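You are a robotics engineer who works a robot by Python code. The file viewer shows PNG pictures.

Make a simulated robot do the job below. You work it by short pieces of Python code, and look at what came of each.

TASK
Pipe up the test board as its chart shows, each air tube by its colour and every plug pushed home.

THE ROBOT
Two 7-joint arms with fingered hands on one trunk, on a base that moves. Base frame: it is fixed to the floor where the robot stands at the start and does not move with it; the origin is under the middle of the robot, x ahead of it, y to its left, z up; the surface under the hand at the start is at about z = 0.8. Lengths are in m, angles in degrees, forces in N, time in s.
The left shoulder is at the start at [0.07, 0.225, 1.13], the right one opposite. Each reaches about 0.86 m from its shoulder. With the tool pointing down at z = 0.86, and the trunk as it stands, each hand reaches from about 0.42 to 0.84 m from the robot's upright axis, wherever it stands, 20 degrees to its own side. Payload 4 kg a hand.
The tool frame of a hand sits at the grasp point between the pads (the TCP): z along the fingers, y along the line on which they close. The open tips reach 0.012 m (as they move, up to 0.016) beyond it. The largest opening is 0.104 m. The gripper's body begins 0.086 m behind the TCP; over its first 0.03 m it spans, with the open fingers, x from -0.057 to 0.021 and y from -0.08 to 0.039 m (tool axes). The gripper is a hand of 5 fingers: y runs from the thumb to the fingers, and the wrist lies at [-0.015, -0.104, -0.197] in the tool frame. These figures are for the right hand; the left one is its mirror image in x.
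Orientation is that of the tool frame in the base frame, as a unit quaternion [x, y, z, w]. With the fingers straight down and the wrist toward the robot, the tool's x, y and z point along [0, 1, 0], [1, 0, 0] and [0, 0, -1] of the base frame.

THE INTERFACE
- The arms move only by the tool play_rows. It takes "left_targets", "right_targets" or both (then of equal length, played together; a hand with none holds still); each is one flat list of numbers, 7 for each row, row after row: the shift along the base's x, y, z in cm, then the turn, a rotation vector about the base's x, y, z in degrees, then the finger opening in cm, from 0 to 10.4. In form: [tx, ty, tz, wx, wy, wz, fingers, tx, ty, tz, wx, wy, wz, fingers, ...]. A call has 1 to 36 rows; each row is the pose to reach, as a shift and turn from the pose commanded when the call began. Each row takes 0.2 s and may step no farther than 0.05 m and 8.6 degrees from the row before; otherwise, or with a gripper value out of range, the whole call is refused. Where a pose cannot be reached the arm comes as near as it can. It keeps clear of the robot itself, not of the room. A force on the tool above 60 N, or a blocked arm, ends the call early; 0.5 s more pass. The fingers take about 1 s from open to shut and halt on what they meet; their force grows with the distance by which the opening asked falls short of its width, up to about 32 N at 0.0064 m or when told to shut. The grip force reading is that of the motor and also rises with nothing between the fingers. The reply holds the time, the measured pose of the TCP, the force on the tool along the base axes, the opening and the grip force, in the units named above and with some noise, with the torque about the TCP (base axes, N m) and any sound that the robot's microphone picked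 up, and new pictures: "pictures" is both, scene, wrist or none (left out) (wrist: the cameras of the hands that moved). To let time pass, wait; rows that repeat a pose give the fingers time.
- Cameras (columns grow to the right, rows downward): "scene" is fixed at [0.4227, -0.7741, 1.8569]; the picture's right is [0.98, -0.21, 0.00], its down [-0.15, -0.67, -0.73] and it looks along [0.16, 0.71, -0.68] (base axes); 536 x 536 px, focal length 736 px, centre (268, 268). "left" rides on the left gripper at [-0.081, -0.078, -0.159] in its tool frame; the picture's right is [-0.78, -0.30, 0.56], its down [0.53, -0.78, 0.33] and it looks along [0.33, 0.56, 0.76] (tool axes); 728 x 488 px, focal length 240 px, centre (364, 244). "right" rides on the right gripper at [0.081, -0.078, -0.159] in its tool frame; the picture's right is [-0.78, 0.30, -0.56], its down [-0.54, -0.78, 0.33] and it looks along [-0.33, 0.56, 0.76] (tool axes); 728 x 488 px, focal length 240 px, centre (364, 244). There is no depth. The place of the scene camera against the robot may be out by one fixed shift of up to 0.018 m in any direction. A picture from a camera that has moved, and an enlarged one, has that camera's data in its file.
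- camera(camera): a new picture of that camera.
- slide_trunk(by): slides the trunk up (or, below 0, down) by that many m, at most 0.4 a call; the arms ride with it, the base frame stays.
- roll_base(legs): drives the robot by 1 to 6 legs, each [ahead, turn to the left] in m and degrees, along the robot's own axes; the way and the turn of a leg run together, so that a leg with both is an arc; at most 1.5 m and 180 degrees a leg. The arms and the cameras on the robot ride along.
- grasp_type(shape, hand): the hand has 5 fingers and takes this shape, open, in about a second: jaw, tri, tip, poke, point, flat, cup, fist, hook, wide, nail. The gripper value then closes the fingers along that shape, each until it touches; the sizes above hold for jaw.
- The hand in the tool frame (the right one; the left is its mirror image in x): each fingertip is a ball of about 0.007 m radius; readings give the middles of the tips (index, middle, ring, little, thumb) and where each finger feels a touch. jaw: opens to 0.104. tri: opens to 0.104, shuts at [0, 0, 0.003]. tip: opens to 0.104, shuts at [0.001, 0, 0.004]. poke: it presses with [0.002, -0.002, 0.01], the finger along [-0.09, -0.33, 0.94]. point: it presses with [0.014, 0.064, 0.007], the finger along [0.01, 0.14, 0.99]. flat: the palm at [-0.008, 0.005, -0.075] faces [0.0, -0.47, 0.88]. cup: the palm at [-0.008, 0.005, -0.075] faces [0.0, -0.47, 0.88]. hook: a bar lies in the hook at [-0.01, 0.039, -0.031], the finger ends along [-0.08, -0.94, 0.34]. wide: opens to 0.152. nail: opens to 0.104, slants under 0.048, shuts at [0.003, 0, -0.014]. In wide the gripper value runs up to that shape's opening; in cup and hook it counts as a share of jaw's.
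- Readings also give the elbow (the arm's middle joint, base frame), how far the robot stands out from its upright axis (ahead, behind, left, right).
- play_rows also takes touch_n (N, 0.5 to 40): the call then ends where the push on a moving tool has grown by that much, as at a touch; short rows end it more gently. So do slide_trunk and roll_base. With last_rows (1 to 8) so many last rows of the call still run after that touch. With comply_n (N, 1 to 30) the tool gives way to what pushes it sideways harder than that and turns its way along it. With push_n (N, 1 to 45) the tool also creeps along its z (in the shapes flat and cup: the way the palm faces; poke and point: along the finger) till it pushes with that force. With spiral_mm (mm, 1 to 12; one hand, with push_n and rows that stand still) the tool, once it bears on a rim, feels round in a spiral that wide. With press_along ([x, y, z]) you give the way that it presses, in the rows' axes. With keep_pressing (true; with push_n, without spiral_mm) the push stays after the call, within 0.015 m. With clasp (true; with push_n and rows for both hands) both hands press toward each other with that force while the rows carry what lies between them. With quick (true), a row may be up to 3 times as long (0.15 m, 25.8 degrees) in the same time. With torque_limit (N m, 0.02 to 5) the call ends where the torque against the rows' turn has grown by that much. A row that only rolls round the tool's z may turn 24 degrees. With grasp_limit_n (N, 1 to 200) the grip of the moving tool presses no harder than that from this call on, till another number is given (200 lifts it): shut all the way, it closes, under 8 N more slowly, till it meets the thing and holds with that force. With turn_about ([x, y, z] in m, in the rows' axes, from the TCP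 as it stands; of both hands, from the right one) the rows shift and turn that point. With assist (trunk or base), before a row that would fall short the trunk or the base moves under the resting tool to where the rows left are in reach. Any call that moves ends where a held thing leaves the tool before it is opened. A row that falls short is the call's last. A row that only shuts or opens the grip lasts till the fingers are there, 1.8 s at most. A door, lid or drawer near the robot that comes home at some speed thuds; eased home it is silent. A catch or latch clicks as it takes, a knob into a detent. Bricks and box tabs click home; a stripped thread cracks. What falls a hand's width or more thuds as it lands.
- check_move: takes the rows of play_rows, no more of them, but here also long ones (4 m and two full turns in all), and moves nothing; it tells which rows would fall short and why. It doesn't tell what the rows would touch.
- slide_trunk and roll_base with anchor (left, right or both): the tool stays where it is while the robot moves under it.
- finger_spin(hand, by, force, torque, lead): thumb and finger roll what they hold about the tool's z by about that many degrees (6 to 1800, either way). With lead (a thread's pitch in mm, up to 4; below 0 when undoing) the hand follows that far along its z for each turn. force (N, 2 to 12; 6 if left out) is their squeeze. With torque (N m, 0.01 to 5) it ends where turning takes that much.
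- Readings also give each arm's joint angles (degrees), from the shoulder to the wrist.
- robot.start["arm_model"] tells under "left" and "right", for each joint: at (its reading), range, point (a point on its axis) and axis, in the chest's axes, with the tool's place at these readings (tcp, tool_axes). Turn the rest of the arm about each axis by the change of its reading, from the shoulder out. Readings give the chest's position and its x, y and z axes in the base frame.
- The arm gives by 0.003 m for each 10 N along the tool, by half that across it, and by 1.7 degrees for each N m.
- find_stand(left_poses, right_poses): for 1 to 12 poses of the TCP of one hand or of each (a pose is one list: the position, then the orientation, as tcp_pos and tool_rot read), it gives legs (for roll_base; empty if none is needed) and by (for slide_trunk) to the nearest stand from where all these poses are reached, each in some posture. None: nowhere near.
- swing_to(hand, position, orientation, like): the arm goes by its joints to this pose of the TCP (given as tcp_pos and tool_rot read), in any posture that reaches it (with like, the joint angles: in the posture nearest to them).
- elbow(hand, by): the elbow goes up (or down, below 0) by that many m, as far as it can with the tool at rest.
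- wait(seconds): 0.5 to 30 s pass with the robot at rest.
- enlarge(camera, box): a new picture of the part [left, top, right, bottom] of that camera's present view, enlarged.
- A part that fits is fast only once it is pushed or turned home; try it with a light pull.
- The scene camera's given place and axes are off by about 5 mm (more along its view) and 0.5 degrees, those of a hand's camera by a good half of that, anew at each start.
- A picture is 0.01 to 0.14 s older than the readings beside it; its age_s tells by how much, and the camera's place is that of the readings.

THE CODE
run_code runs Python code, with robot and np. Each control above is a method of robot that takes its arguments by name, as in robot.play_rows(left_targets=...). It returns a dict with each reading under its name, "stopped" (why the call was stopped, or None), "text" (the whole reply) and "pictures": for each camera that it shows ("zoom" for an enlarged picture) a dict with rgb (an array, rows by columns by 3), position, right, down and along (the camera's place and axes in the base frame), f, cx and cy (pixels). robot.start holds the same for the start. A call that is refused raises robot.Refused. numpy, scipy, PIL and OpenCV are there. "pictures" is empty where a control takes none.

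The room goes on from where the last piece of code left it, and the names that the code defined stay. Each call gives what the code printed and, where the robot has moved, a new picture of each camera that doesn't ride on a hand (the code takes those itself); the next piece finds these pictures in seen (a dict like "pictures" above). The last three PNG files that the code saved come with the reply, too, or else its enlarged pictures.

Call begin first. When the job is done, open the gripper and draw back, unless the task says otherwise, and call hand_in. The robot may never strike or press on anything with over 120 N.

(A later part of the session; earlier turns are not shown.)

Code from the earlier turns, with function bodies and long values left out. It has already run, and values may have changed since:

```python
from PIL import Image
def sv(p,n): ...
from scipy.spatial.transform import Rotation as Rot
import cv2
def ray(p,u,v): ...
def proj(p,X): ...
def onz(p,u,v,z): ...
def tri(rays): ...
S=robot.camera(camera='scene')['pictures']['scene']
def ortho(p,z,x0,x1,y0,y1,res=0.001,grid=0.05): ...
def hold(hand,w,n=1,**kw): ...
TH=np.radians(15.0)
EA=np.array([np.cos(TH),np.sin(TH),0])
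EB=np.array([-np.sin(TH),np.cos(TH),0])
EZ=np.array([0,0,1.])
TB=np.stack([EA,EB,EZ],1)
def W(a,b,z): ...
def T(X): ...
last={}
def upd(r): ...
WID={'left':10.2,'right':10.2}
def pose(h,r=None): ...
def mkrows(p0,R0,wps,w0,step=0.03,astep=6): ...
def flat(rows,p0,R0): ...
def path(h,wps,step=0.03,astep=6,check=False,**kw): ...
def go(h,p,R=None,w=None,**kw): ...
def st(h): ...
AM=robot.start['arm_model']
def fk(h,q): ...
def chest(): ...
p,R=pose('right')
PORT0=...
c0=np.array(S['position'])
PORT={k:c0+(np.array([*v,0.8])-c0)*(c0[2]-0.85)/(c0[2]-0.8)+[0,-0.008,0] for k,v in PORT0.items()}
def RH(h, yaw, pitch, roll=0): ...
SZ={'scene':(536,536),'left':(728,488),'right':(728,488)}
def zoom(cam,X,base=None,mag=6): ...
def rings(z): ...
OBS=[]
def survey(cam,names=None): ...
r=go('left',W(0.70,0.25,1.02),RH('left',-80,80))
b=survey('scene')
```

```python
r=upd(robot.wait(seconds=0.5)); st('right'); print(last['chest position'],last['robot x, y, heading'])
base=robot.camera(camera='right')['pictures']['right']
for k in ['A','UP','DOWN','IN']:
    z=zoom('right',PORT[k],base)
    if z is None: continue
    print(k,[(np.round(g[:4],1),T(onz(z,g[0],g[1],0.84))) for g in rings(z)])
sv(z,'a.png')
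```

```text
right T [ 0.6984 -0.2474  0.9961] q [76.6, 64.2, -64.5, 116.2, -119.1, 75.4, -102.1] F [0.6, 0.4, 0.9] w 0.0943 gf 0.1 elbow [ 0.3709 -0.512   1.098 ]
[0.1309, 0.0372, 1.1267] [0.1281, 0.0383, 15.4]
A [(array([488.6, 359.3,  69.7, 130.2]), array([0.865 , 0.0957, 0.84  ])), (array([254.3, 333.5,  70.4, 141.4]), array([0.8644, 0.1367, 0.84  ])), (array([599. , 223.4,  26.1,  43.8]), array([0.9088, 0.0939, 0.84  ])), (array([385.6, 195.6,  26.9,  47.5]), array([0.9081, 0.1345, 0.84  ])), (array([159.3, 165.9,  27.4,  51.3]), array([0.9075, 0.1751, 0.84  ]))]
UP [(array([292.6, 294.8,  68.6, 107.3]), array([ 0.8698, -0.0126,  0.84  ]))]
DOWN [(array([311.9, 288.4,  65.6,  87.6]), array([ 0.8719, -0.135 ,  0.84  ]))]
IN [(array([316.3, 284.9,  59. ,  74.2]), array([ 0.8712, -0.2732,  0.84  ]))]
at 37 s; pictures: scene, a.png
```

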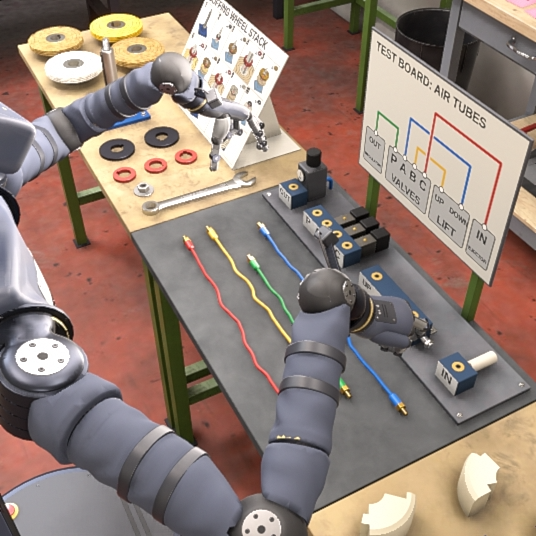

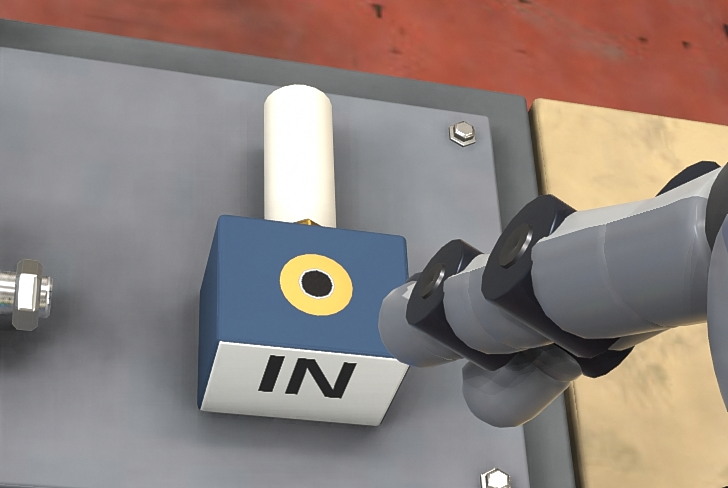

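```python
for k,v in {'OUT':(0.869,0.317),'P':(0.870,0.211),'A':(0.870,0.171),'B':(0.870,0.131),'C':(0.870,0.091),'UP':(0.874,-0.017),'DOWN':(0.875,-0.137),'IN':(0.874,-0.275)}.items(): PORT[k]=W(*v,0.84)
def survey(cam,names=None):
    upd(robot.wait(seconds=0.5))
    base=robot.camera(camera=cam)['pictures'][cam]; got=[]
    for k in names or PORT:
        z=zoom(cam,PORT[k],base)
        if z is None: continue
        for g in rings(z):
            X=onz(z,g[0],g[1],PORT[k][2])
            pts=np.array([onz(z,u,v,PORT[k][2]) for u,v in g[4][::4]]); rad=np.linalg.norm(pts-X,axis=1).mean()
            if np.linalg.norm(X-PORT[k])<0.018 and 0.008<rad<0.014:
                OBS.append(dict(k=k,z={a:b for a,b in z.items() if a!='rgb'},uv=g[:2],c=g[4])); got.append((k,np.round(T(X),4)[:2].tolist(),round(rad,4)))
    print(cam,got); return base
survey('right')
go('right',W(0.72,-0.20,0.98),RH('right',45,45)); st('right'); b=survey('right'); sv(b,'a.png')
go('left',W(0.72,0.25,0.98),RH('left',-45,45)); st('left'); b=survey('left'); sv(b,'b.png')
go('right',W(0.74,-0.10,0.98),RH('right',30,25)); st('right'); b=survey('right'); sv(b,'c.png')
```

```text
right [('B', [0.8643, 0.1367], np.float64(0.0106)), ('C', [0.865, 0.0957], np.float64(0.0106)), ('UP', [0.8698, -0.0126], np.float64(0.0108)), ('DOWN', [0.8719, -0.135], np.float64(0.0108)), ('IN', [0.8712, -0.2731], np.float64(0.0107))]
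off by 0.0027993514843459486 0.398694393373544
right T [ 0.7213 -0.2019  0.9816] q [64.1, 59.0, -63.9, 124.6, -148.9, 75.6, -54.7] F [-0.3, -0.2, 0.7] w 0.0943 gf 0.1 elbow [ 0.3812 -0.496   1.06  ]
right [('P', [0.8659, 0.2217], np.float64(0.0107)), ('A', [0.8665, 0.1805], np.float64(0.0108)), ('B', [0.8673, 0.1393], np.float64(0.0108)), ('C', [0.868, 0.0981], np.float64(0.0107)), ('UP', [0.8732, -0.0109], np.float64(0.0109)), ('DOWN', [0.8753, -0.1342], np.float64(0.0109))]
left T [0.7192 0.25   0.9812] q [35.5, 49.8, -26.7, 123.0, 28.8, -79.1, 102.2] F [-1.4, -0.2, 0.1] w 0.0953 gf 0.0 elbow [0.3445 0.4738 0.9629]
left [('OUT', [0.871, 0.3178], np.float64(0.0107)), ('P', [0.8723, 0.2098], np.float64(0.0108)), ('A', [0.8726, 0.1688], np.float64(0.0108)), ('B', [0.8731, 0.1277], np.float64(0.0108)), ('C', [0.8735, 0.0867], np.float64(0.0108)), ('UP', [0.8779, -0.0273], np.float64(0.0109)), ('DOWN', [0.8792, -0.1495], np.float64(0.0109))]
off by 0.0023159629966754912 0.2782408130590449
right T [ 0.7383 -0.1008  0.9813] q [97.8, 34.0, -115.9, 121.2, -165.0, 89.1, 7.1] F [-0.2, -0.3, 0.0] w 0.0943 gf 0.0 elbow [ 0.4904 -0.3907  1.1648]
right [('A', [0.8682, 0.1796], np.float64(0.0108)), ('B', [0.869, 0.1381], np.float64(0.0108)), ('C', [0.8698, 0.0967], np.float64(0.0108)), ('UP', [0.876, -0.0143], np.float64(0.011)), ('DOWN', [0.8783, -0.1387], np.float64(0.011))]
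at 55 s; pictures: scene, a.png, b.png, c.png
```

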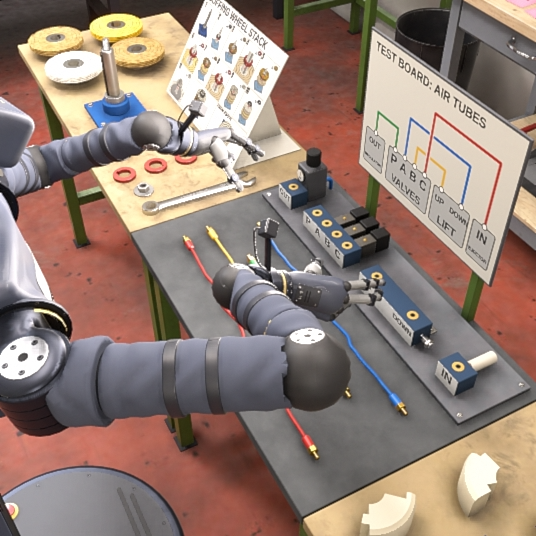

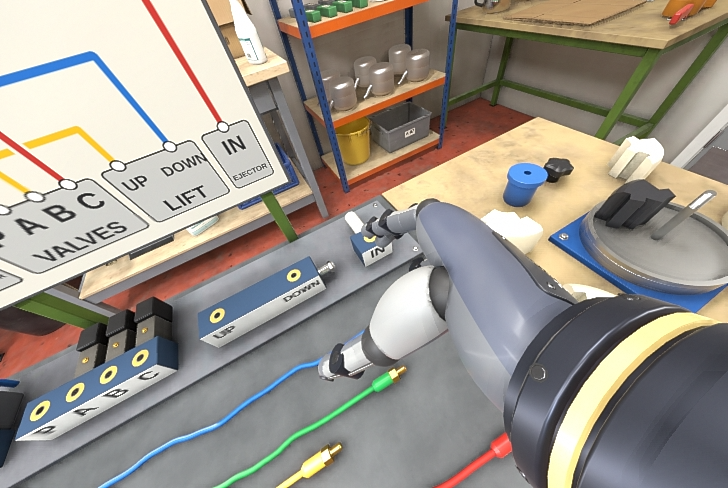

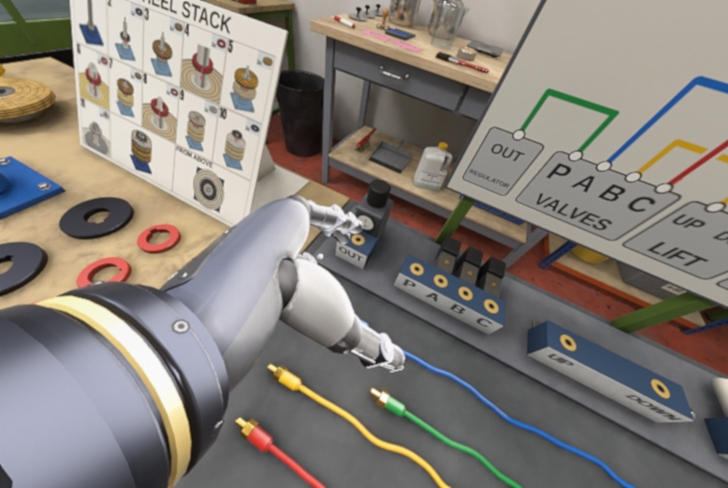

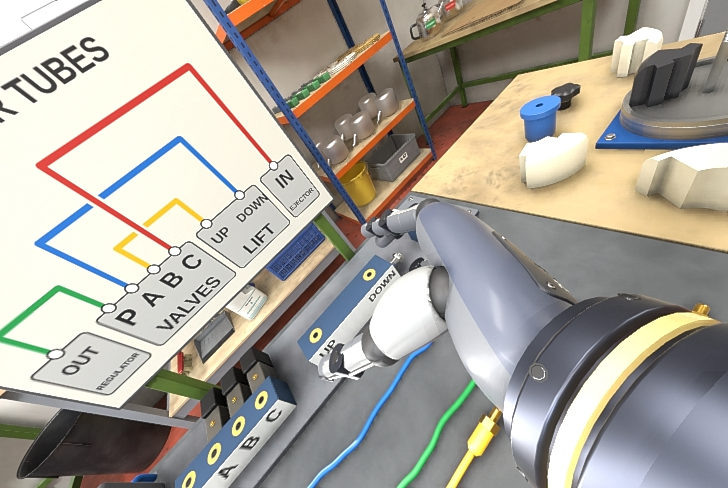

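```python
go('right',W(0.78,-0.12,0.95),RH('right',90,75)); st('right'); b=survey('right'); sv(b,'a.png')
go('right',W(0.76,-0.22,0.95),RH('right',110,70)); st('right'); b=survey('right')
go('right',W(0.62,-0.30,1.02),RH('right',90,50)); st('right'); b=survey('right')
go('left',W(0.74,0.12,0.97),RH('left',-25,25)); st('left'); b=survey('left'); sv(b,'b.png')
go('left',W(0.78,0.12,0.95),RH('left',-90,75)); st('left'); b=survey('left'); sv(b,'c.png')
go('left',W(0.76,0.24,0.95),RH('left',-110,70)); st('left'); b=survey('left')
go('left',W(0.62,0.30,1.02),RH('left',-90,50)); st('left'); b=survey('left')
b=survey('scene')
```

```text
off by 0.0039157451241914314 0.10889829786036047
right T [ 0.7798 -0.1161  0.9501] q [112.8, 35.0, -123.3, 93.2, -102.7, 39.4, -105.9] F [0.6, 0.4, 0.7] w 0.0943 gf 0.0 elbow [ 0.4732 -0.3925  1.2335]
right [('P', [0.8613, 0.2151], np.float64(0.0107)), ('A', [0.862, 0.1741], np.float64(0.0107)), ('B', [0.8628, 0.1331], np.float64(0.0107)), ('C', [0.8635, 0.0921], np.float64(0.0106)), ('UP', [0.8678, -0.0179], np.float64(0.0109)), ('DOWN', [0.8699, -0.141], np.float64(0.0109))]
off by 0.003518659186959649 0.4564348779357662
right T [ 0.7605 -0.2226  0.9523] q [103.5, 53.9, -110.9, 86.4, -67.6, 40.6, -169.4] F [-0.6, -0.5, -0.2] w 0.0943 gf 0.1 elbow [ 0.4135 -0.4749  1.1756]
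right [('OUT', [0.8608, 0.3273], np.float64(0.0107)), ('P', [0.8628, 0.2199], np.float64(0.0107)), ('A', [0.8635, 0.1789], np.float64(0.0107)), ('B', [0.8642, 0.1378], np.float64(0.0107)), ('C', [0.8649, 0.0967], np.float64(0.0107)), ('UP', [0.8697, -0.011], np.float64(0.0109)), ('DOWN', [0.8719, -0.1342], np.float64(0.0109))]
right T [ 0.6206 -0.3     1.0187] q [111.9, 90.6, -107.2, 115.6, -71.9, 44.4, -146.9] F [-0.7, 0.5, -0.1] w 0.0943 gf 0.0 elbow [ 0.2264 -0.5523  1.1371]
right [('OUT', [0.8625, 0.3319], np.float64(0.0107)), ('P', [0.8645, 0.2244], np.float64(0.0106)), ('A', [0.8652, 0.1833], np.float64(0.0106)), ('B', [0.866, 0.1424], np.float64(0.0107)), ('C', [0.8667, 0.1012], np.float64(0.0107)), ('UP', [0.8726, -0.0056], np.float64(0.0108)), ('DOWN', [0.8747, -0.1282], np.float64(0.0108))]
left T [0.7396 0.12   0.9712] q [34.2, 20.9, -44.6, 119.2, -20.4, -90.8, 129.1] F [0.0, 1.6, -0.7] w 0.0953 gf 0.0 elbow [0.3928 0.3328 0.886 ]
left [('P', [0.8724, 0.2147], np.float64(0.0108)), ('A', [0.8727, 0.1733], np.float64(0.0109)), ('B', [0.8731, 0.132], np.float64(0.0109)), ('C', [0.8735, 0.0908], np.float64(0.0108)), ('UP', [0.8786, -0.0222], np.float64(0.011)), ('DOWN', [0.8797, -0.1452], np.float64(0.011))]
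off by 0.0034597441814426364 0.3401811707622012
left T [0.7815 0.1196 0.9469] q [63.7, 31.0, -51.3, 91.9, 48.4, -77.8, 50.7] F [0.2, -0.3, -0.4] w 0.0953 gf 0.0 elbow [0.4687 0.3871 1.0183]
left [('A', [0.8729, 0.169], np.float64(0.0108)), ('B', [0.8733, 0.1277], np.float64(0.0108)), ('C', [0.8736, 0.0865], np.float64(0.0109)), ('UP', [0.8771, -0.0265], np.float64(0.011)), ('DOWN', [0.8782, -0.15], np.float64(0.011)), ('IN', [0.8768, -0.2846], np.float64(0.0108))]
off by 0.0026482539464378245 0.2672089124241181
left T [0.7608 0.2379 0.9486] q [59.5, 45.7, -42.2, 84.4, 78.8, -71.6, 11.9] F [-0.2, 0.1, 0.0] w 0.0953 gf 0.0 elbow [0.4164 0.4572 1.0253]
left [('P', [0.874, 0.2033], np.float64(0.0109)), ('A', [0.8744, 0.162], np.float64(0.0109)), ('B', [0.8749, 0.1207], np.float64(0.0108)), ('C', [0.8753, 0.0793], np.float64(0.0109))]
off by 0.0032586020582153702 0.3204349298835847
left T [0.6179 0.3016 1.0219] q [28.6, 86.6, -21.2, 115.4, 105.6, -47.6, 34.9] F [0.1, -0.2, -0.2] w 0.0953 gf 0.0 elbow [0.2278 0.555  1.1203]
left [('P', [0.8759, 0.2012], np.float64(0.0109)), ('A', [0.8763, 0.1602], np.float64(0.0108)), ('B', [0.8765, 0.1193], np.float64(0.0109)), ('C', [0.877, 0.0784], np.float64(0.0108)), ('IN', [0.8798, -0.2886], np.float64(0.0109))]
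scene [('OUT', [0.8825, 0.3239], np.float64(0.0108)), ('P', [0.8834, 0.2167], np.float64(0.0108)), ('A', [0.8838, 0.1759], np.float64(0.0107)), ('B', [0.8841, 0.1351], np.float64(0.0107)), ('C', [0.8845, 0.0943], np.float64(0.0107)), ('UP', [0.8882, -0.0123], np.float64(0.0108)), ('DOWN', [0.8892, -0.133], np.float64(0.0108)), ('IN', [0.8877, -0.2723], np.float64(0.0107))]
at 95 s; pictures: scene, a.png, b.png, c.png
```

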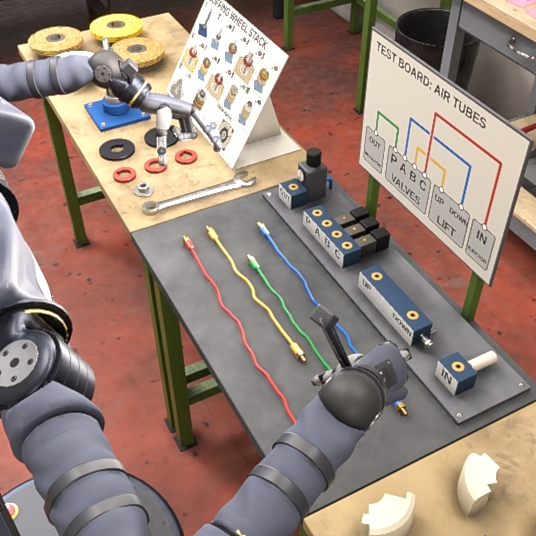

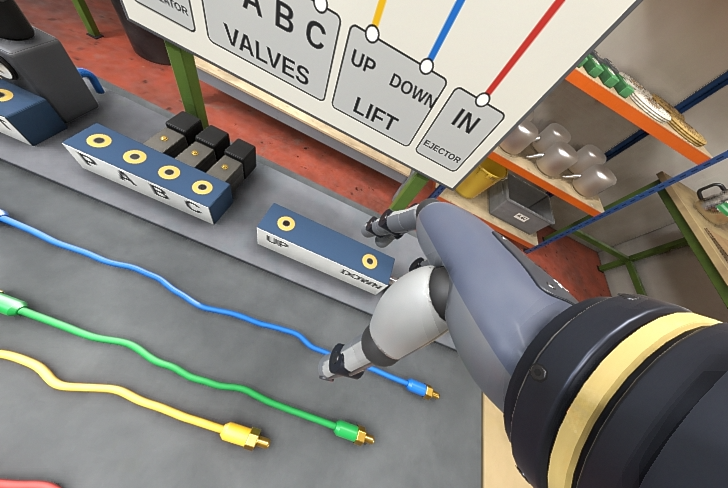

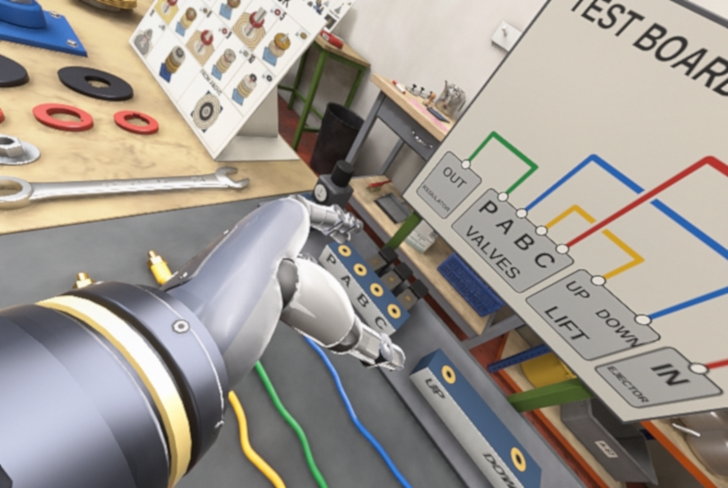

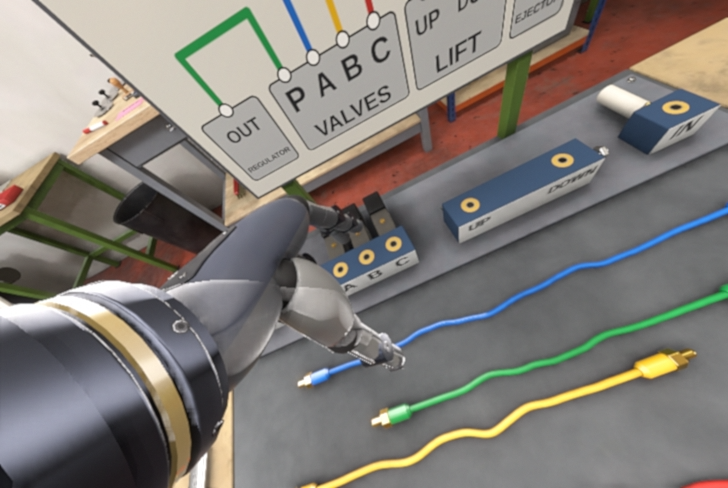

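```python
from scipy.optimize import least_squares
names=list(PORT); cams=['left','right','scene']
def corr(z,cp):
    # cp: 3 shift + 3 rotvec in camera axes
    Rc=np.stack([z['right'],z['down'],z['along']],1)
    U,_,Vt=np.linalg.svd(Rc); Rc=U@Vt
    o=dict(z); o['position']=np.array(z['position'])+Rc@cp[:3]
    Rn=Rc@Rot.from_rotvec(cp[3:6]).as_matrix()
    o['right'],o['down'],o['along']=Rn.T
    if len(cp)>6: o['f']=z['f']*(1+cp[6])
    return o
def centre(z,c,zz):
    d=z['along'][None]+np.outer((c[:,0]-z['cx'])/z['f'],z['right'])+np.outer((c[:,1]-z['cy'])/z['f'],z['down'])
    P=z['position']+d*((zz-z['position'][2])/d[:,2])[:,None]
    A=np.c_[2*P[:,:2],np.ones(len(P))]; s=np.linalg.lstsq(A,(P[:,:2]**2).sum(1),rcond=None)[0]
    return np.array([s[0],s[1],zz]),np.sqrt(s[2]+s[0]**2+s[1]**2)
for o in OBS:
    o['uv2']=proj(o['z'],centre(o['z'],o['c'],0.843)[0])
def res(x,verbose=False):
    P=x[:24].reshape(8,3); C=x[24:].reshape(3,7); out=[]
    for o in OBS:
        z=corr(o['z'],C[cams.index(o['z']['cam'])]); X=P[names.index(o['k'])]
        dist=(X-z['position'])@z['along']
        e=(proj(z,X)-o['uv2'])/z['f']*dist*1000
        out+=list(e/0.4)
        if verbose: print(o['z']['cam'],o['k'],np.round(e,2))
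    for i in range(2): out+=list(C[i,:3]/0.003)+list(C[i,3:6]/np.radians(0.4))+[C[i,6]/0.003]
    out+=list(C[2,:3]/0.012)+list(C[2,3:6]/np.radians(0.6))+[C[2,6]/0.003]
    return np.array(out)
x0=np.r_[np.array([PORT[k] for k in names]).ravel(),np.zeros(21)]
s=least_squares(res,x0,x_scale=0.001,loss='soft_l1')
rr=res(s.x,True); print(np.sqrt((rr[:-21]**2).mean())*0.4)
for k,p in zip(names,s.x[:24].reshape(8,3)): print(k,T(p)); PORT[k]=p
CAL={c:v for c,v in zip(cams,s.x[24:].reshape(3,7))}
for c in CAL: print(c,CAL[c][:3]*1000,np.degrees(CAL[c][3:6]),CAL[c][6])
```

```text
left OUT [-0.13 -0.27]
left P [ 0.02 -0.14]
left A [ 0.05 -0.15]
left B [ 0.02 -0.18]
left C [ 0.04 -0.08]
left UP [ 0.   -0.14]
left DOWN [ 0.04 -0.2 ]
scene OUT [0.01 0.02]
scene P [ 0.01 -0.09]
scene A [-0.26  0.08]
scene C [0.06 0.02]
scene UP [0.06 0.1 ]
scene IN [-0.06 -0.03]
right B [ 0.04 -0.09]
right C [-0.13 -0.1 ]
right UP [-0.6  -0.09]
right DOWN [-0.69 -0.09]
right IN [0.29 0.18]
right P [0.07 0.17]
right A [-0.13  0.27]
right B [-0.32  0.5 ]
right C [-0.32  0.54]
right UP [-0.26  0.69]
right DOWN [-0.27  0.64]
left OUT [-0.   -0.01]
left P [0.29 0.31]
left A [0.22 0.29]
left B [0.23 0.5 ]
left C [0.2  0.55]
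left UP [0.21 0.68]
left DOWN [0.3  0.87]
right A [ 0.14 -1.32]
right B [ 0.03 -1.07]
right C [ 0.02 -0.98]
right UP [-0.05 -0.47]
right DOWN [-0.04 -0.28]
right P [ 0.62 -0.5 ]
right A [ 0.36 -0.53]
right B [ 0.24 -0.42]
right C [ 0.19 -0.4 ]
right UP [ 0.3  -0.19]
right DOWN [0.7  0.11]
right OUT [-0.25  0.29]
right P [-0.56  0.27]
right A [-0.51  0.32]
right B [-0.6   0.41]
right C [-0.42  0.52]
right UP [-0.24  0.9 ]
right DOWN [-0.06  1.15]
right OUT [ 0.03 -0.11]
right P [ 0.09 -0.24]
right A [ 0.15 -0.21]
right B [ 0.45 -0.08]
right C [ 0.57 -0.09]
right UP [0.99 0.05]
right DOWN [ 1.29 -0.04]
left P [ 0.07 -0.55]
left A [ 0.   -0.65]
left B [-0.05 -0.53]
left C [-0.03 -0.53]
left UP [-0.19 -0.6 ]
left DOWN [-0.26 -0.81]
left A [-0.16 -0.12]
left B [-0.1  -0.07]
left C [-0.06 -0.18]
left UP [-0.17  0.02]
left DOWN [-0.41  0.16]
left IN [-0.05  0.13]
left P [1.  0.3]
left A [0.98 0.36]
left B [1.15 0.41]
left C [1.07 0.46]
left P [-0.95  0.14]
left A [-1.02  0.18]
left B [-0.93  0.1 ]
left C [-0.82  0.13]
left IN [-0.08 -0.41]
scene OUT [-0.01  0.06]
scene P [ 0.01 -0.08]
scene A [ 0.01 -0.09]
scene B [-0.01 -0.02]
scene C [0.09 0.03]
scene UP [0.08 0.09]
scene DOWN [ 0.06 -0.06]
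scene IN [-0.08 -0.03]
0.42553766925442604
OUT [0.8601 0.3112 0.8495]
P [0.8611 0.2057 0.8502]
A [0.8615 0.1658 0.8503]
B [0.862  0.1258 0.8503]
C [0.8625 0.0858 0.8503]
UP [ 0.8637 -0.0221  0.8545]
DOWN [ 0.8651 -0.1397  0.8549]
IN [ 0.8663 -0.2733  0.8515]
left [ 1.3259  3.1312 -4.2743] [-0.1439  0.0973 -0.207 ] -0.0013013163090143855
right [ 2.5208 -1.3331 -3.6893] [ 0.1932 -0.0733  0.1618] 0.01715307512296562
scene [-3.0521  1.1727 12.5854] [-0.0892 -0.3403 -0.0063] 0.0004998966529077237
at 95 s; pictures: none, as the robot has not moved
```

```python
def undist(n,cp):
    r2=(n**2).sum(-1,keepdims=True)
    return n*(1+cp[6]+cp[7]*r2)
def crays(z,uv,cp=None):
    cp=CAL[z['cam']] if cp is None else cp
    zc=corr(z,cp[:6]); uv=np.atleast_2d(uv).astype(float)
    n=undist((uv-[z['cx'],z['cy']])/z['f'],cp)
    d=zc['along'][None]+np.outer(n[:,0],zc['right'])+np.outer(n[:,1],zc['down'])
    return zc['position'],d/np.linalg.norm(d,axis=1,keepdims=True)
def res(x,verbose=False,kp=0.02):
    P=x[:24].reshape(8,3); C=x[24:].reshape(3,8); out=[]
    for o in OBS:
        c,d=crays(o['z'],o['uv2'],C[cams.index(o['z']['cam'])]); d=d[0]; X=P[names.index(o['k'])]
        e=np.cross(X-c,d)*1000
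        out+=list(e/0.4)
        if verbose: print(o['z']['cam'],o['k'],np.round(e,2))
    for i in range(2): out+=list(C[i,:3]/0.003)+list(C[i,3:6]/np.radians(0.4))+[C[i,6]/0.02,C[i,7]/kp]
    out+=list(C[2,:3]/0.012)+list(C[2,3:6]/np.radians(0.6))+[C[2,6]/0.02,C[2,7]/kp]
    return np.array(out)
x0=np.r_[np.array([PORT[k] for k in names]).ravel(),np.zeros(24)]
for kp in(1e-5,0.03):
    s=least_squares(res,x0,x_scale=0.001,loss='soft_l1',kwargs=dict(kp=kp))
    rr=res(s.x,kp=kp); print(np.sqrt((rr[:-24]**2).mean()*1.5)*0.4,s.cost)
    for k,p in zip(names,s.x[:24].reshape(8,3)): print(k,T(p))
    CAL={c:v for c,v in zip(cams,s.x[24:].reshape(3,8))}
    for c in CAL: print(c,CAL[c][:3]*1000,np.degrees(CAL[c][3:6]),CAL[c][6:])
```

```text
0.38181553157811443 63.201939338620626
OUT [0.8606 0.3115 0.8491]
P [0.8613 0.2057 0.8501]
A [0.8617 0.1657 0.8502]
B [0.8621 0.1256 0.8503]
C [0.8625 0.0856 0.8504]
UP [ 0.8637 -0.0221  0.8546]
DOWN [ 0.8651 -0.1395  0.8549]
IN [ 0.8664 -0.2731  0.8511]
left [ 2.478   2.7754 -3.8065] [-0.1733 -0.0759 -0.1739] [0.0045 0.    ]
right [ 2.5531 -0.9568 -4.18  ] [ 0.2405 -0.1018  0.1865] [-0.0198  0.    ]
scene [-2.2163  2.5743  5.5099] [-0.0285 -0.3555  0.029 ] [-0.0072 -0.    ]
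0.3658693172104794 58.786221974278256
OUT [0.8606 0.3117 0.8491]
P [0.8614 0.2058 0.85  ]
A [0.8618 0.1658 0.85  ]
B [0.8622 0.1257 0.8501]
C [0.8627 0.0857 0.8502]
UP [ 0.8637 -0.0221  0.8546]
DOWN [ 0.8647 -0.1396  0.8554]
IN [ 0.8659 -0.273   0.8518]
left [ 3.6856  2.4596 -0.7144] [-0.2169 -0.2721 -0.1616] [0.0123 0.0054]
right [ 2.0629 -1.1772 -3.1134] [ 0.2219 -0.0241  0.1739] [-0.0172  0.0012]
scene [-0.9589  3.5585  7.8608] [ 0.0077 -0.3974  0.0075] [-0.0059 -0.0179]
at 95 s; pictures: none, as the robot has not moved
```

```python
s=least_squares(res,x0,x_scale=0.001,loss='soft_l1',kwargs=dict(kp=1e-5))
for k,p in zip(names,s.x[:24].reshape(8,3)): PORT[k]=p
CAL={c:v for c,v in zip(cams,s.x[24:].reshape(3,8))}
def fix(z,cam):
    cp=CAL[cam]; o=corr(z,cp[:6]); o['f']=z['f']/(1+cp[6]); o['cam']=cam
    if cam!='scene': o['tp'],o['tR']=pose(cam)
    return o
def cam(c): return fix(robot.camera(camera=c)['pictures'][c],c)
def zm(c,X,mag=6,base=None):
    base=base or cam(c)
    if (np.array(X)-base['position'])@base['along']<0.02: return None
    u=proj(base,X); w,hh=SZ[c]; bw,bh=w/mag,hh/mag
    if not(0<u[0]<w and 0<u[1]<hh): return None
    l=min(max(u[0]-bw/2,0),w-bw); t=min(max(u[1]-bh/2,0),hh-bh)
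    return fix(robot.enlarge(camera=c,box=[int(l),int(t),int(l+bw),int(t+bh)])['pictures']['zoom'],c)
def orthoT(p,z,a0,a1,b0,b1,res=0.001,grid=0.05):
    xs=np.arange(a1,a0,-res); ys=np.arange(b1,b0,-res)
    X,Y=np.meshgrid(xs,ys,indexing='ij')
    D=np.stack([X,Y,np.full_like(X,z)],-1)@TB.T-p['position']
    zz=D@p['along']
    u=p['cx']+p['f']*(D@p['right'])/zz-0.5; v=p['cy']+p['f']*(D@p['down'])/zz-0.5
    u[zz<0]=-1
    im=cv2.remap(p['rgb'],u.astype(np.float32),v.astype(np.float32),cv2.INTER_LINEAR).copy()
    if grid:
        for gx in np.arange(np.ceil(a0/grid)*grid,a1,grid):
            i=int(round((a1-gx)/res)); cv2.putText(im,'%.2f'%gx,(2,i+4),0,0.35,(255,255,255))
            for gy in np.arange(np.ceil(b0/grid)*grid,b1,grid):
                j=int(round((b1-gy)/res)); cv2.circle(im,(j,i),1,(255,255,255),-1)
        for gy in np.arange(np.ceil(b0/grid)*grid,b1,grid):
            j=int(round((b1-gy)/res)); cv2.putText(im,'%.2f'%gy,(j-12,12),0,0.35,(255,255,255))
    return im
def tile(ims,n=3):
    ims=[i['rgb'] if isinstance(i,dict) else i for i in ims if i is not None]
    H=max(i.shape[0] for i in ims); Wd=max(i.shape[1] for i in ims); n=min(n,len(ims))
    out=np.zeros((H*((len(ims)+n-1)//n),Wd*n,3),np.uint8)
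    for k,i in enumerate(ims): out[(k//n)*H:(k//n)*H+i.shape[0],(k%n)*Wd:(k%n)*Wd+i.shape[1]]=i
    return out
def save(im,n): Image.fromarray(im['rgb'] if isinstance(im,dict) else im).save(n)
save(orthoT(cam('scene'),0.808,0.48,1.05,-0.42,0.42),'a.png')
ims=[]
for X in [W(0.70,0.17,0.808),W(0.66,-0.09,0.808)]:
    t=T(X)
    for c in ['left','right','scene']:
        z=zm(c,X,4)
        ims.append(orthoT(z,0.808,t[0]-0.03,t[0]+0.03,t[1]-0.05,t[1]+0.05,0.0002,0.01) if z else np.zeros((10,10,3),np.uint8))
save(tile(ims),'b.png')
```

```text
at 100 s; pictures: a.png, b.png
```

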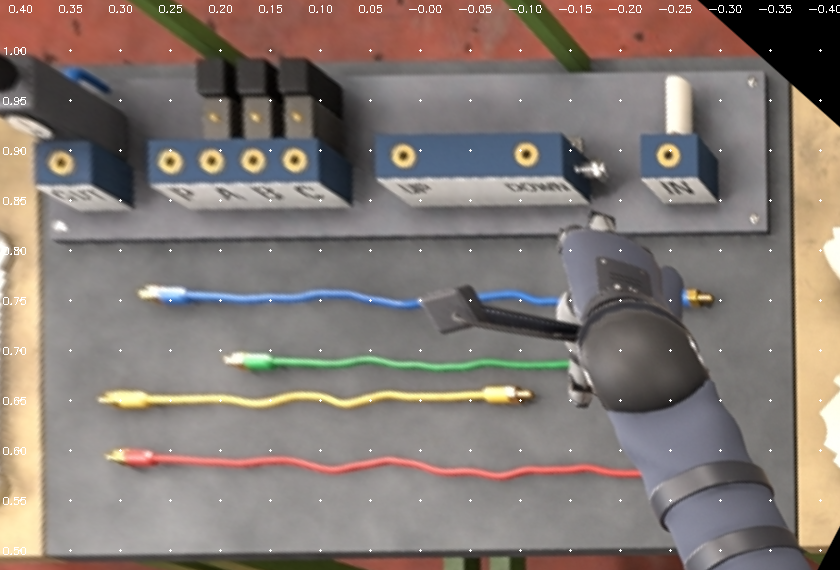

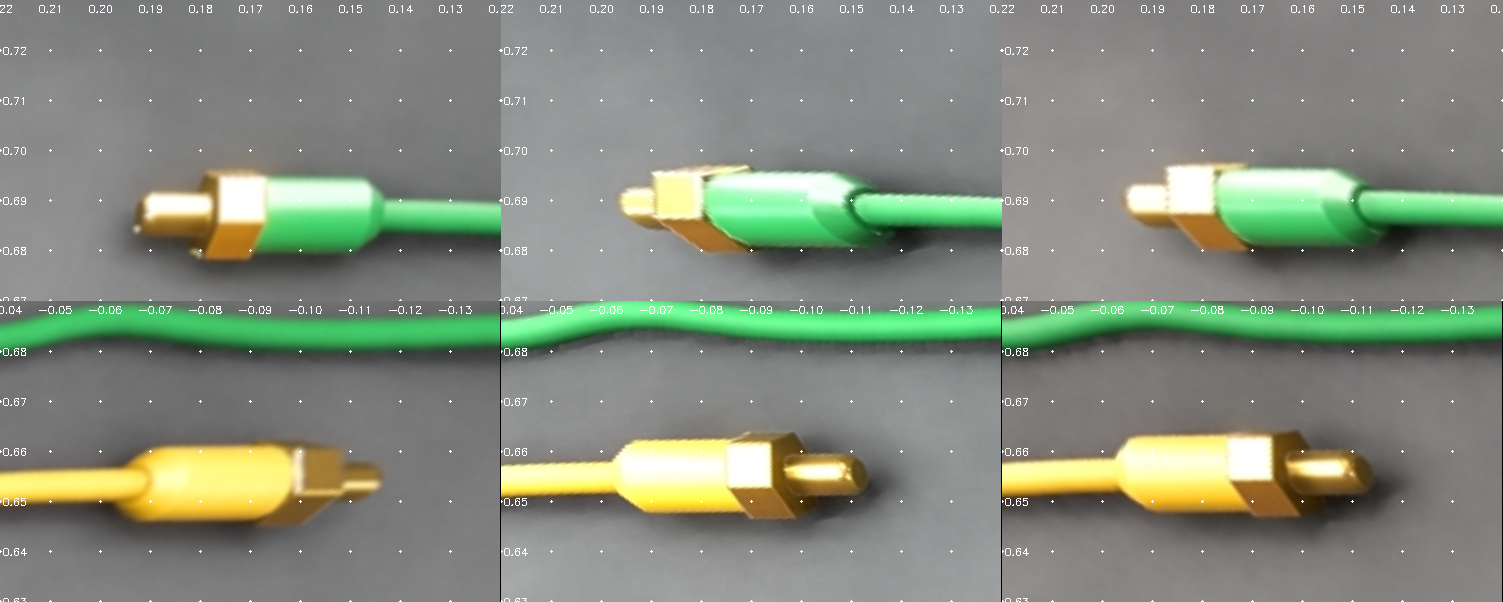

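```python
def ik(h,p,R,q0,c=None,C=None,wq=0.02):
    if c is None: c,C=chest()
    pl=C.T@(p-c); Rl=C.T@R; rg=np.array(AM[h]['range'])
    def f(q):
        a,b,_=fk(h,q)
        return np.r_[(a-pl)*1000,np.degrees(Rot.from_matrix(b@Rl.T).as_rotvec())*3,(q-q0)*wq]
    s=least_squares(f,np.clip(q0,rg[:,0]+1,rg[:,1]-1),bounds=(rg[:,0],rg[:,1]),max_nfev=60)
    return s.x,np.linalg.norm(s.fun[:6]),T(c+C@fk(h,s.x)[2][3])
print(T(chest()[0]))
for nm,h,p,R in [('redL','left',W(0.592,0.28,0.808),RH('left',-90,135)),('redL125','left',W(0.592,0.28,0.808),RH('left',-90,125)),('blueL','left',W(0.756,0.25,0.808),RH('left',-90,135)),
                 ('C','left',PORT['C']+[0,0,0.02],RH('left',-60,45)),('yelR','right',W(0.655,-0.08,0.808),RH('right',90,135)),('redR','right',W(0.58,-0.27,0.808),RH('right',90,135)),
                 ('UP','right',PORT['UP']+[0,0,0.02],RH('right',60,45)),('OUT','right',PORT['OUT']+[0,0,0.02],RH('right',30,45))]:
    for dz in (0,0.12):
        c,C=chest(); q,e,el=ik(h,p,R,np.array(last[h+'_joint angles']),c+[0,0,dz],C)
        print(nm,dz,np.round(q),round(e,1),el)
print(path('left',[(W(0.592,0.28,0.92),RH('left',-90,135)),(W(0.592,0.28,0.808),RH('left',-90,135)),(W(0.62,0.25,0.92),RH('left',-90,100)),(PORT['C']+[0,0,0.06],RH('left',-60,45))],check=True))
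```

```text
[0.1368 0.0009 1.1363]
redL 0 [  44.   44.  -74.  123.   -0. -112.   45.] 0.0 [0.3801 0.4427 0.9583]
redL 0.12 [ 32.  39. -75. 106. -11. -99.  50.] 0.0 [0.349  0.4197 1.0304]
redL125 0 [  39.   48.  -65.  126.    6. -105.   47.] 0.0 [0.3576 0.4608 0.9605]
redL125 0.12 [ 27.  43. -67. 110.  -7. -91.  51.] 0.0 [0.3258 0.4385 1.0337]
blueL 0 [ 60.  28. -78.  87.   9. -95.  40.] 0.0 [0.4648 0.3675 0.9892]
blueL 0.12 [ 51.  22. -80.  70.   1. -82.  47.] 0.0 [0.4489 0.333  1.0609]
C 0 [ 45.  18. -40.  80.  20. -55.  84.] 0.0 [0.4399 0.3209 0.9244]
C 0.12 [ 36.  10. -32.  66.  12. -39.  75.] 0.0 [0.4079 0.2771 1.0008]
yelR 0 [  95.   -2. -129.   92. -122.   96.  -93.] 0.0 [ 0.5376 -0.1935  1.152 ]
yelR 0.12 [  78.   -6. -134.   76. -132.   90.  -92.] 0.0 [ 0.5248 -0.1737  1.1733]
redR 0 [  90.   36. -129.  125. -148.  104.  -94.] 0.0 [ 0.4861 -0.403   1.1248]
redR 0.12 [  74.   30. -131.  108. -158.   98.  -89.] 0.0 [ 0.4872 -0.3749  1.1624]
UP 0 [  72.   24.  -86.   78. -153.   47.  -57.] 0.0 [ 0.5044 -0.3393  1.0443]
UP 0.12 [  74.   17. -111.   64. -164.   33.  -30.] 1.7 [ 0.5159 -0.2975  1.1589]
OUT 0 [  83.  -23. -123.   45.   30.  -50. -172.] 111.2 [ 0.5011 -0.0764  1.0893]
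OUT 0.12 [  68.  -23. -121.   35.   16.  -43. -172.] 125.9 [ 0.4784 -0.0763  1.1342]
every row is in reach
left fingertips at the last pose, as now bent (base frame): [[0.859, 0.342, 0.914], [0.851, 0.35, 0.901], [0.767, 0.341, 0.931], [0.757, 0.349, 0.927], [0.772, 0.264, 0.909]]
at 102 s; pictures: scene
```

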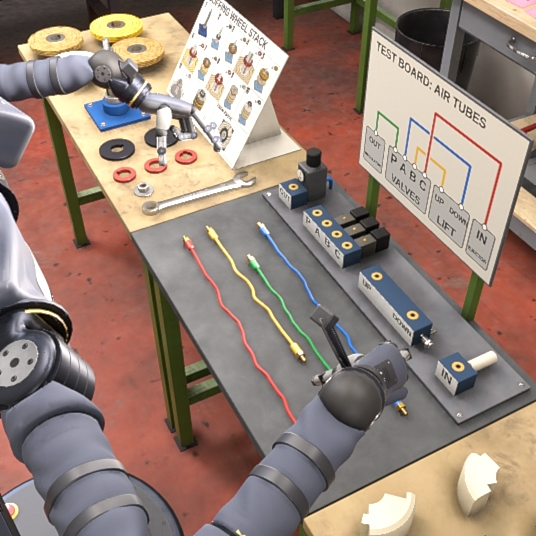

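```python
from scipy.optimize import minimize
upd(robot.slide_trunk(by=0.07))
upd(robot.grasp_type(shape='tip',hand='left')); upd(robot.grasp_type(shape='tip',hand='right'))
WID={'left':10.2,'right':10.2}
PHI=42
go('left',W(0.592,0.265,0.90),RH('left',-90,180-PHI),w=3.6); st('left'); print(last['left_fingertips'])
go('right',W(0.60,-0.16,1.0),RH('right',90,55),w=3.6); st('right')
PARTS=[[(-0.014,0.003),(-0.0128,0.004),(0,0.004)],[(0,0.008),(0.009,0.008)],[(0.009,0.007),(0.029,0.007),(0.033,0.004)],[(0.033,0.003),(0.040,0.003)]]
ANG=np.linspace(0,2*np.pi,24,endpoint=False)
def projN(p,X):
    d=X-p['position']; z=d@p['along']
    return np.stack([p['cx']+p['f']*(d@p['right'])/z,p['cy']+p['f']*(d@p['down'])/z],-1)
def hulls(z,o,d,parts=None):
    # o: centre of the nut's seat face; d: unit vector toward the pin's tip
    u=np.cross(d,[0.3,0.5,0.81]); u/=np.linalg.norm(u); v=np.cross(d,u)
    ring=np.outer(np.cos(ANG),u)+np.outer(np.sin(ANG),v); out=[]
    for part in parts or PARTS:
        P=np.vstack([o-d*s_+ring*r_ for s_,r_ in part])
        out.append(cv2.convexHull(projN(z,P).astype(np.float32))[:,0,:])
    return out
def overlay(z,o,d,crop=None):
    im=z['rgb'].copy()
    for hl in hulls(z,o,d): cv2.polylines(im,[np.round((hl-0.5)*16).astype(np.int32)],True,(255,0,255),1,cv2.LINE_AA,4)
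    return im
HUE={'red':(0,9),'yellow':(23,9),'green':(66,18),'blue':(106,10)}
def score_img(z,col):
    hsv=cv2.cvtColor(cv2.GaussianBlur(z['rgb'],(0,0),0.7),cv2.COLOR_RGB2HSV).astype(float)
    Hh,Ss,V=hsv[...,0],hsv[...,1],hsv[...,2]
    def near(c,w): return np.abs((Hh-c+90)%180-90)<w
    gold=near(21,11)&(Ss>85)&(V>45)
    c=near(*HUE[col])&(Ss>(110 if col=='blue' else 85))&(V>(150 if col=='blue' else 70))
    br=(V>235)&~gold&~c
    g=np.where(gold,1,np.where(br,0.3,np.where(c,-0.3,-0.6))); k=np.where(c,1,np.where(br,0.3,np.where(gold,-0.3,-0.4)))
    return g.astype(np.float32),k.astype(np.float32)
def fitplug(zs,col,o,d,flat_z=None,mask=None,iters=3):
    zs=[z for z in zs if z is not None]; SC=[]
    for z in zs:
        g,k=score_img(z,col)
        if mask: 
            m=mask(z); g[m]=0; k[m]=0
        SC.append((g,k))
    d=np.array(d,float); d/=np.linalg.norm(d); o=np.array(o,float)
    def unpack(x):
        u=np.cross(d,[0.3,0.5,0.81]); u/=np.linalg.norm(u); v=np.cross(d,u)
        dd=d+(u*x[3]+v*x[4])*0.06; dd/=np.linalg.norm(dd)
        oo=o-d*0.01+x[:3]*0.001+dd*0.01
        if flat_z: dd[2]=0; dd/=np.linalg.norm(dd); oo[2]=flat_z
        return oo,dd
    for blur in [0.003,0.001,0.0003][-iters:]:
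        SB=[]
        for z,(g,k) in zip(zs,SC):
            ppm=z['f']/((o-z['position'])@z['along'])
            SB.append((cv2.GaussianBlur(g,(0,0),blur*ppm),cv2.GaussianBlur(k,(0,0),blur*ppm),ppm))
        def f(x):
            oo,dd=unpack(x); tot=0
            for z,(g,k,ppm) in zip(zs,SB):
                hs=hulls(z,oo,dd); al=np.vstack(hs); x0,y0=np.maximum(al.min(0).astype(int)-2,0); x1,y1=np.minimum(al.max(0).astype(int)+3,[g.shape[1],g.shape[0]])
                if x1<=x0 or y1<=y0: continue
                m=np.zeros((2,y1-y0,x1-x0),np.uint8)
                for i,hl in enumerate(hs): cv2.fillConvexPoly(m[i//2],np.round((hl-0.5-[x0,y0])*16).astype(np.int32),255,cv2.LINE_AA,4)
                m=m.astype(np.float32)/255; G=g[y0:y1,x0:x1]; K=k[y0:y1,x0:x1]; both=np.minimum(m[0],m[1])
                tot+=(((m[0]-both)*G+(m[1]-both)*K+both*np.maximum(G,K)).sum())/ppm**2*1e6
            return -tot+0.02*(x**2).sum()
        sim=np.vstack([np.zeros(5),np.eye(5)*blur*1500])
        r_=minimize(f,np.zeros(5),method='Nelder-Mead',options=dict(initial_simplex=sim,xatol=0.03,fatol=0.05,maxfev=500))
        o,d=unpack(r_.x)
    return o,d,-r_.fun
def crop(z,im,X,half=0.04,size=400):
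    c=proj(z,X); ppm=z['f']/((X-z['position'])@z['along']); s_=half*ppm
    M=np.array([[size/(2*s_),0,size/2-c[0]*size/(2*s_)],[0,size/(2*s_),size/2-c[1]*size/(2*s_)]])
    return cv2.warpAffine(im,M,(size,size),flags=cv2.INTER_CUBIC)
def views(X,cs=('left','right','scene'),mag=None):
    out=[]
    for c in cs:
        b=cam(c); dist=(X-b['position'])@b['along']
        if dist<0.03: continue
        m=mag or float(np.clip(SZ[c][1]/(b['f']*0.11/dist),1.5,6))
        z=zm(c,X,m,b)
        if z is not None: out.append(z)
    return out
upd(robot.wait(seconds=0.5))
X=W(0.592,0.295,0.8075)
zs=views(X); o,d,sc=fitplug(zs,'red',X,EB); print(T(o),T(d),sc)
save(tile([crop(z,overlay(z,o,d),o) for z in zs]),'a.png'); save(cam('left'),'b.png')
```

```text
left T [0.5916 0.2644 0.9006] q [73.9, 39.5, -105.5, 122.7, 21.5, -114.8, 66.4] F [0.3, 0.0, -0.2] w 0.0352 gf 0.1 elbow [0.4556 0.4237 1.1278]
[[-0.0005, 0.0248, 0.0039], [0.0095, -0.0043, -0.0468], [0.0249, -0.0074, -0.0553], [0.0368, -0.0078, -0.062], [-0.0001, -0.026, 0.0034]]
off by 0.003145212065847295 0.22108052742881248
right T [ 0.5976 -0.161   1.0018] q [105.8, 73.5, -118.2, 132.3, -125.7, 34.0, -90.5] F [0.0, -0.1, -0.1] w 0.0342 gf 0.0 elbow [ 0.3177 -0.5328  1.2247]
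[0.5939 0.3041 0.8039] [-0.0021  0.9955  0.0945] 1438.1376179075141
at 115 s; pictures: scene, a.png, b.png
```

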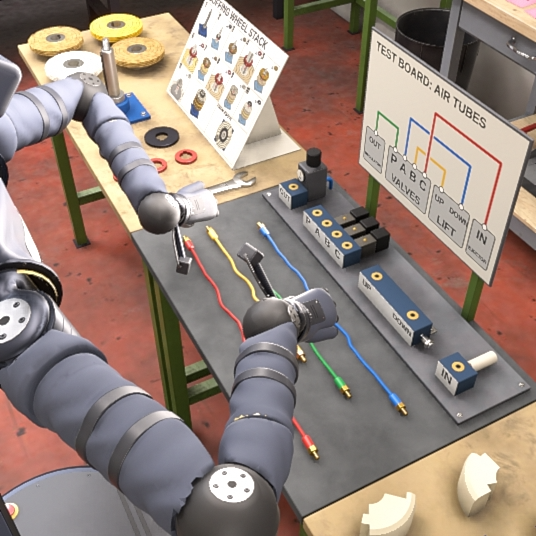

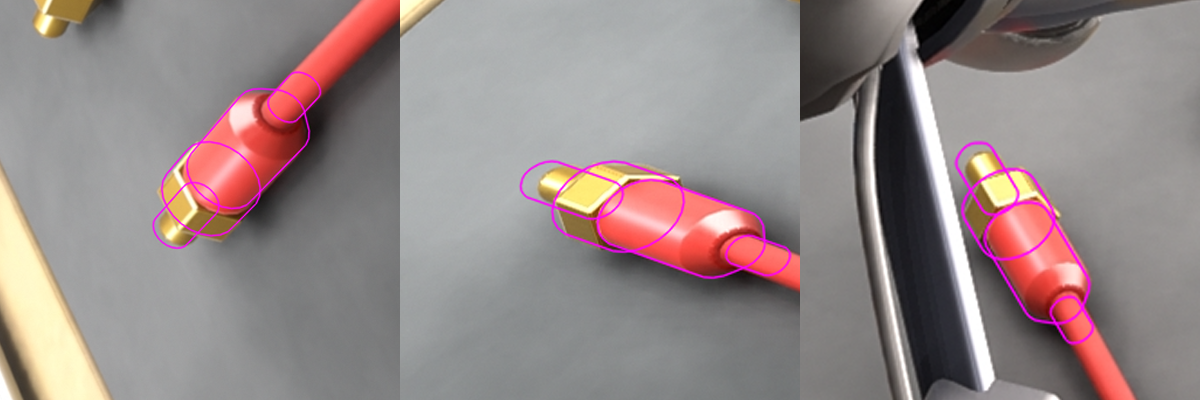

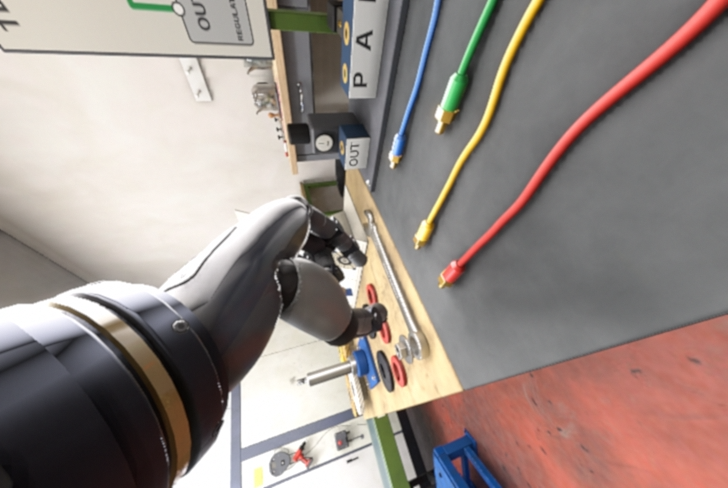

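```python
X=W(0.656,-0.098,0.8075)
zs2=views(X,('right','scene')); o2,d2,sc=fitplug(zs2,'yellow',X,-EB); print(T(o2),T(d2),sc)
t=T(o2)
save(tile([orthoT(z,0.8075,t[0]-0.02,t[0]+0.02,t[1]-0.025,t[1]+0.045,0.0001,0.01) for z in zs2]+[crop(z,overlay(z,o2,d2),o2) for z in zs2],2),'a.png')
for fz in (0.806,0.8075,0.809):
    o,d,sc=fitplug(zs,'red',W(0.592,0.298,fz),EB,flat_z=fz); print(T(o),T(d),sc)
o,d,sc=fitplug(zs,'red',W(0.592,0.298,fz),EB,flat_z=0.8075)
save(tile([crop(z,overlay(z,o,d),o) for z in zs]),'b.png')
```

```text
[ 0.6569 -0.0965  0.8053] [-0.017  -0.9983  0.0561] 695.1071519189558
[0.5933 0.2998 0.806 ] [0.0224 0.9997 0.    ] 1372.401955612955
[0.5928 0.298  0.8075] [0.0208 0.9998 0.    ] 1330.436896781449
[0.5924 0.2963 0.809 ] [0.0272 0.9996 0.    ] 1284.1237015817037
at 115 s; pictures: a.png, b.png
```

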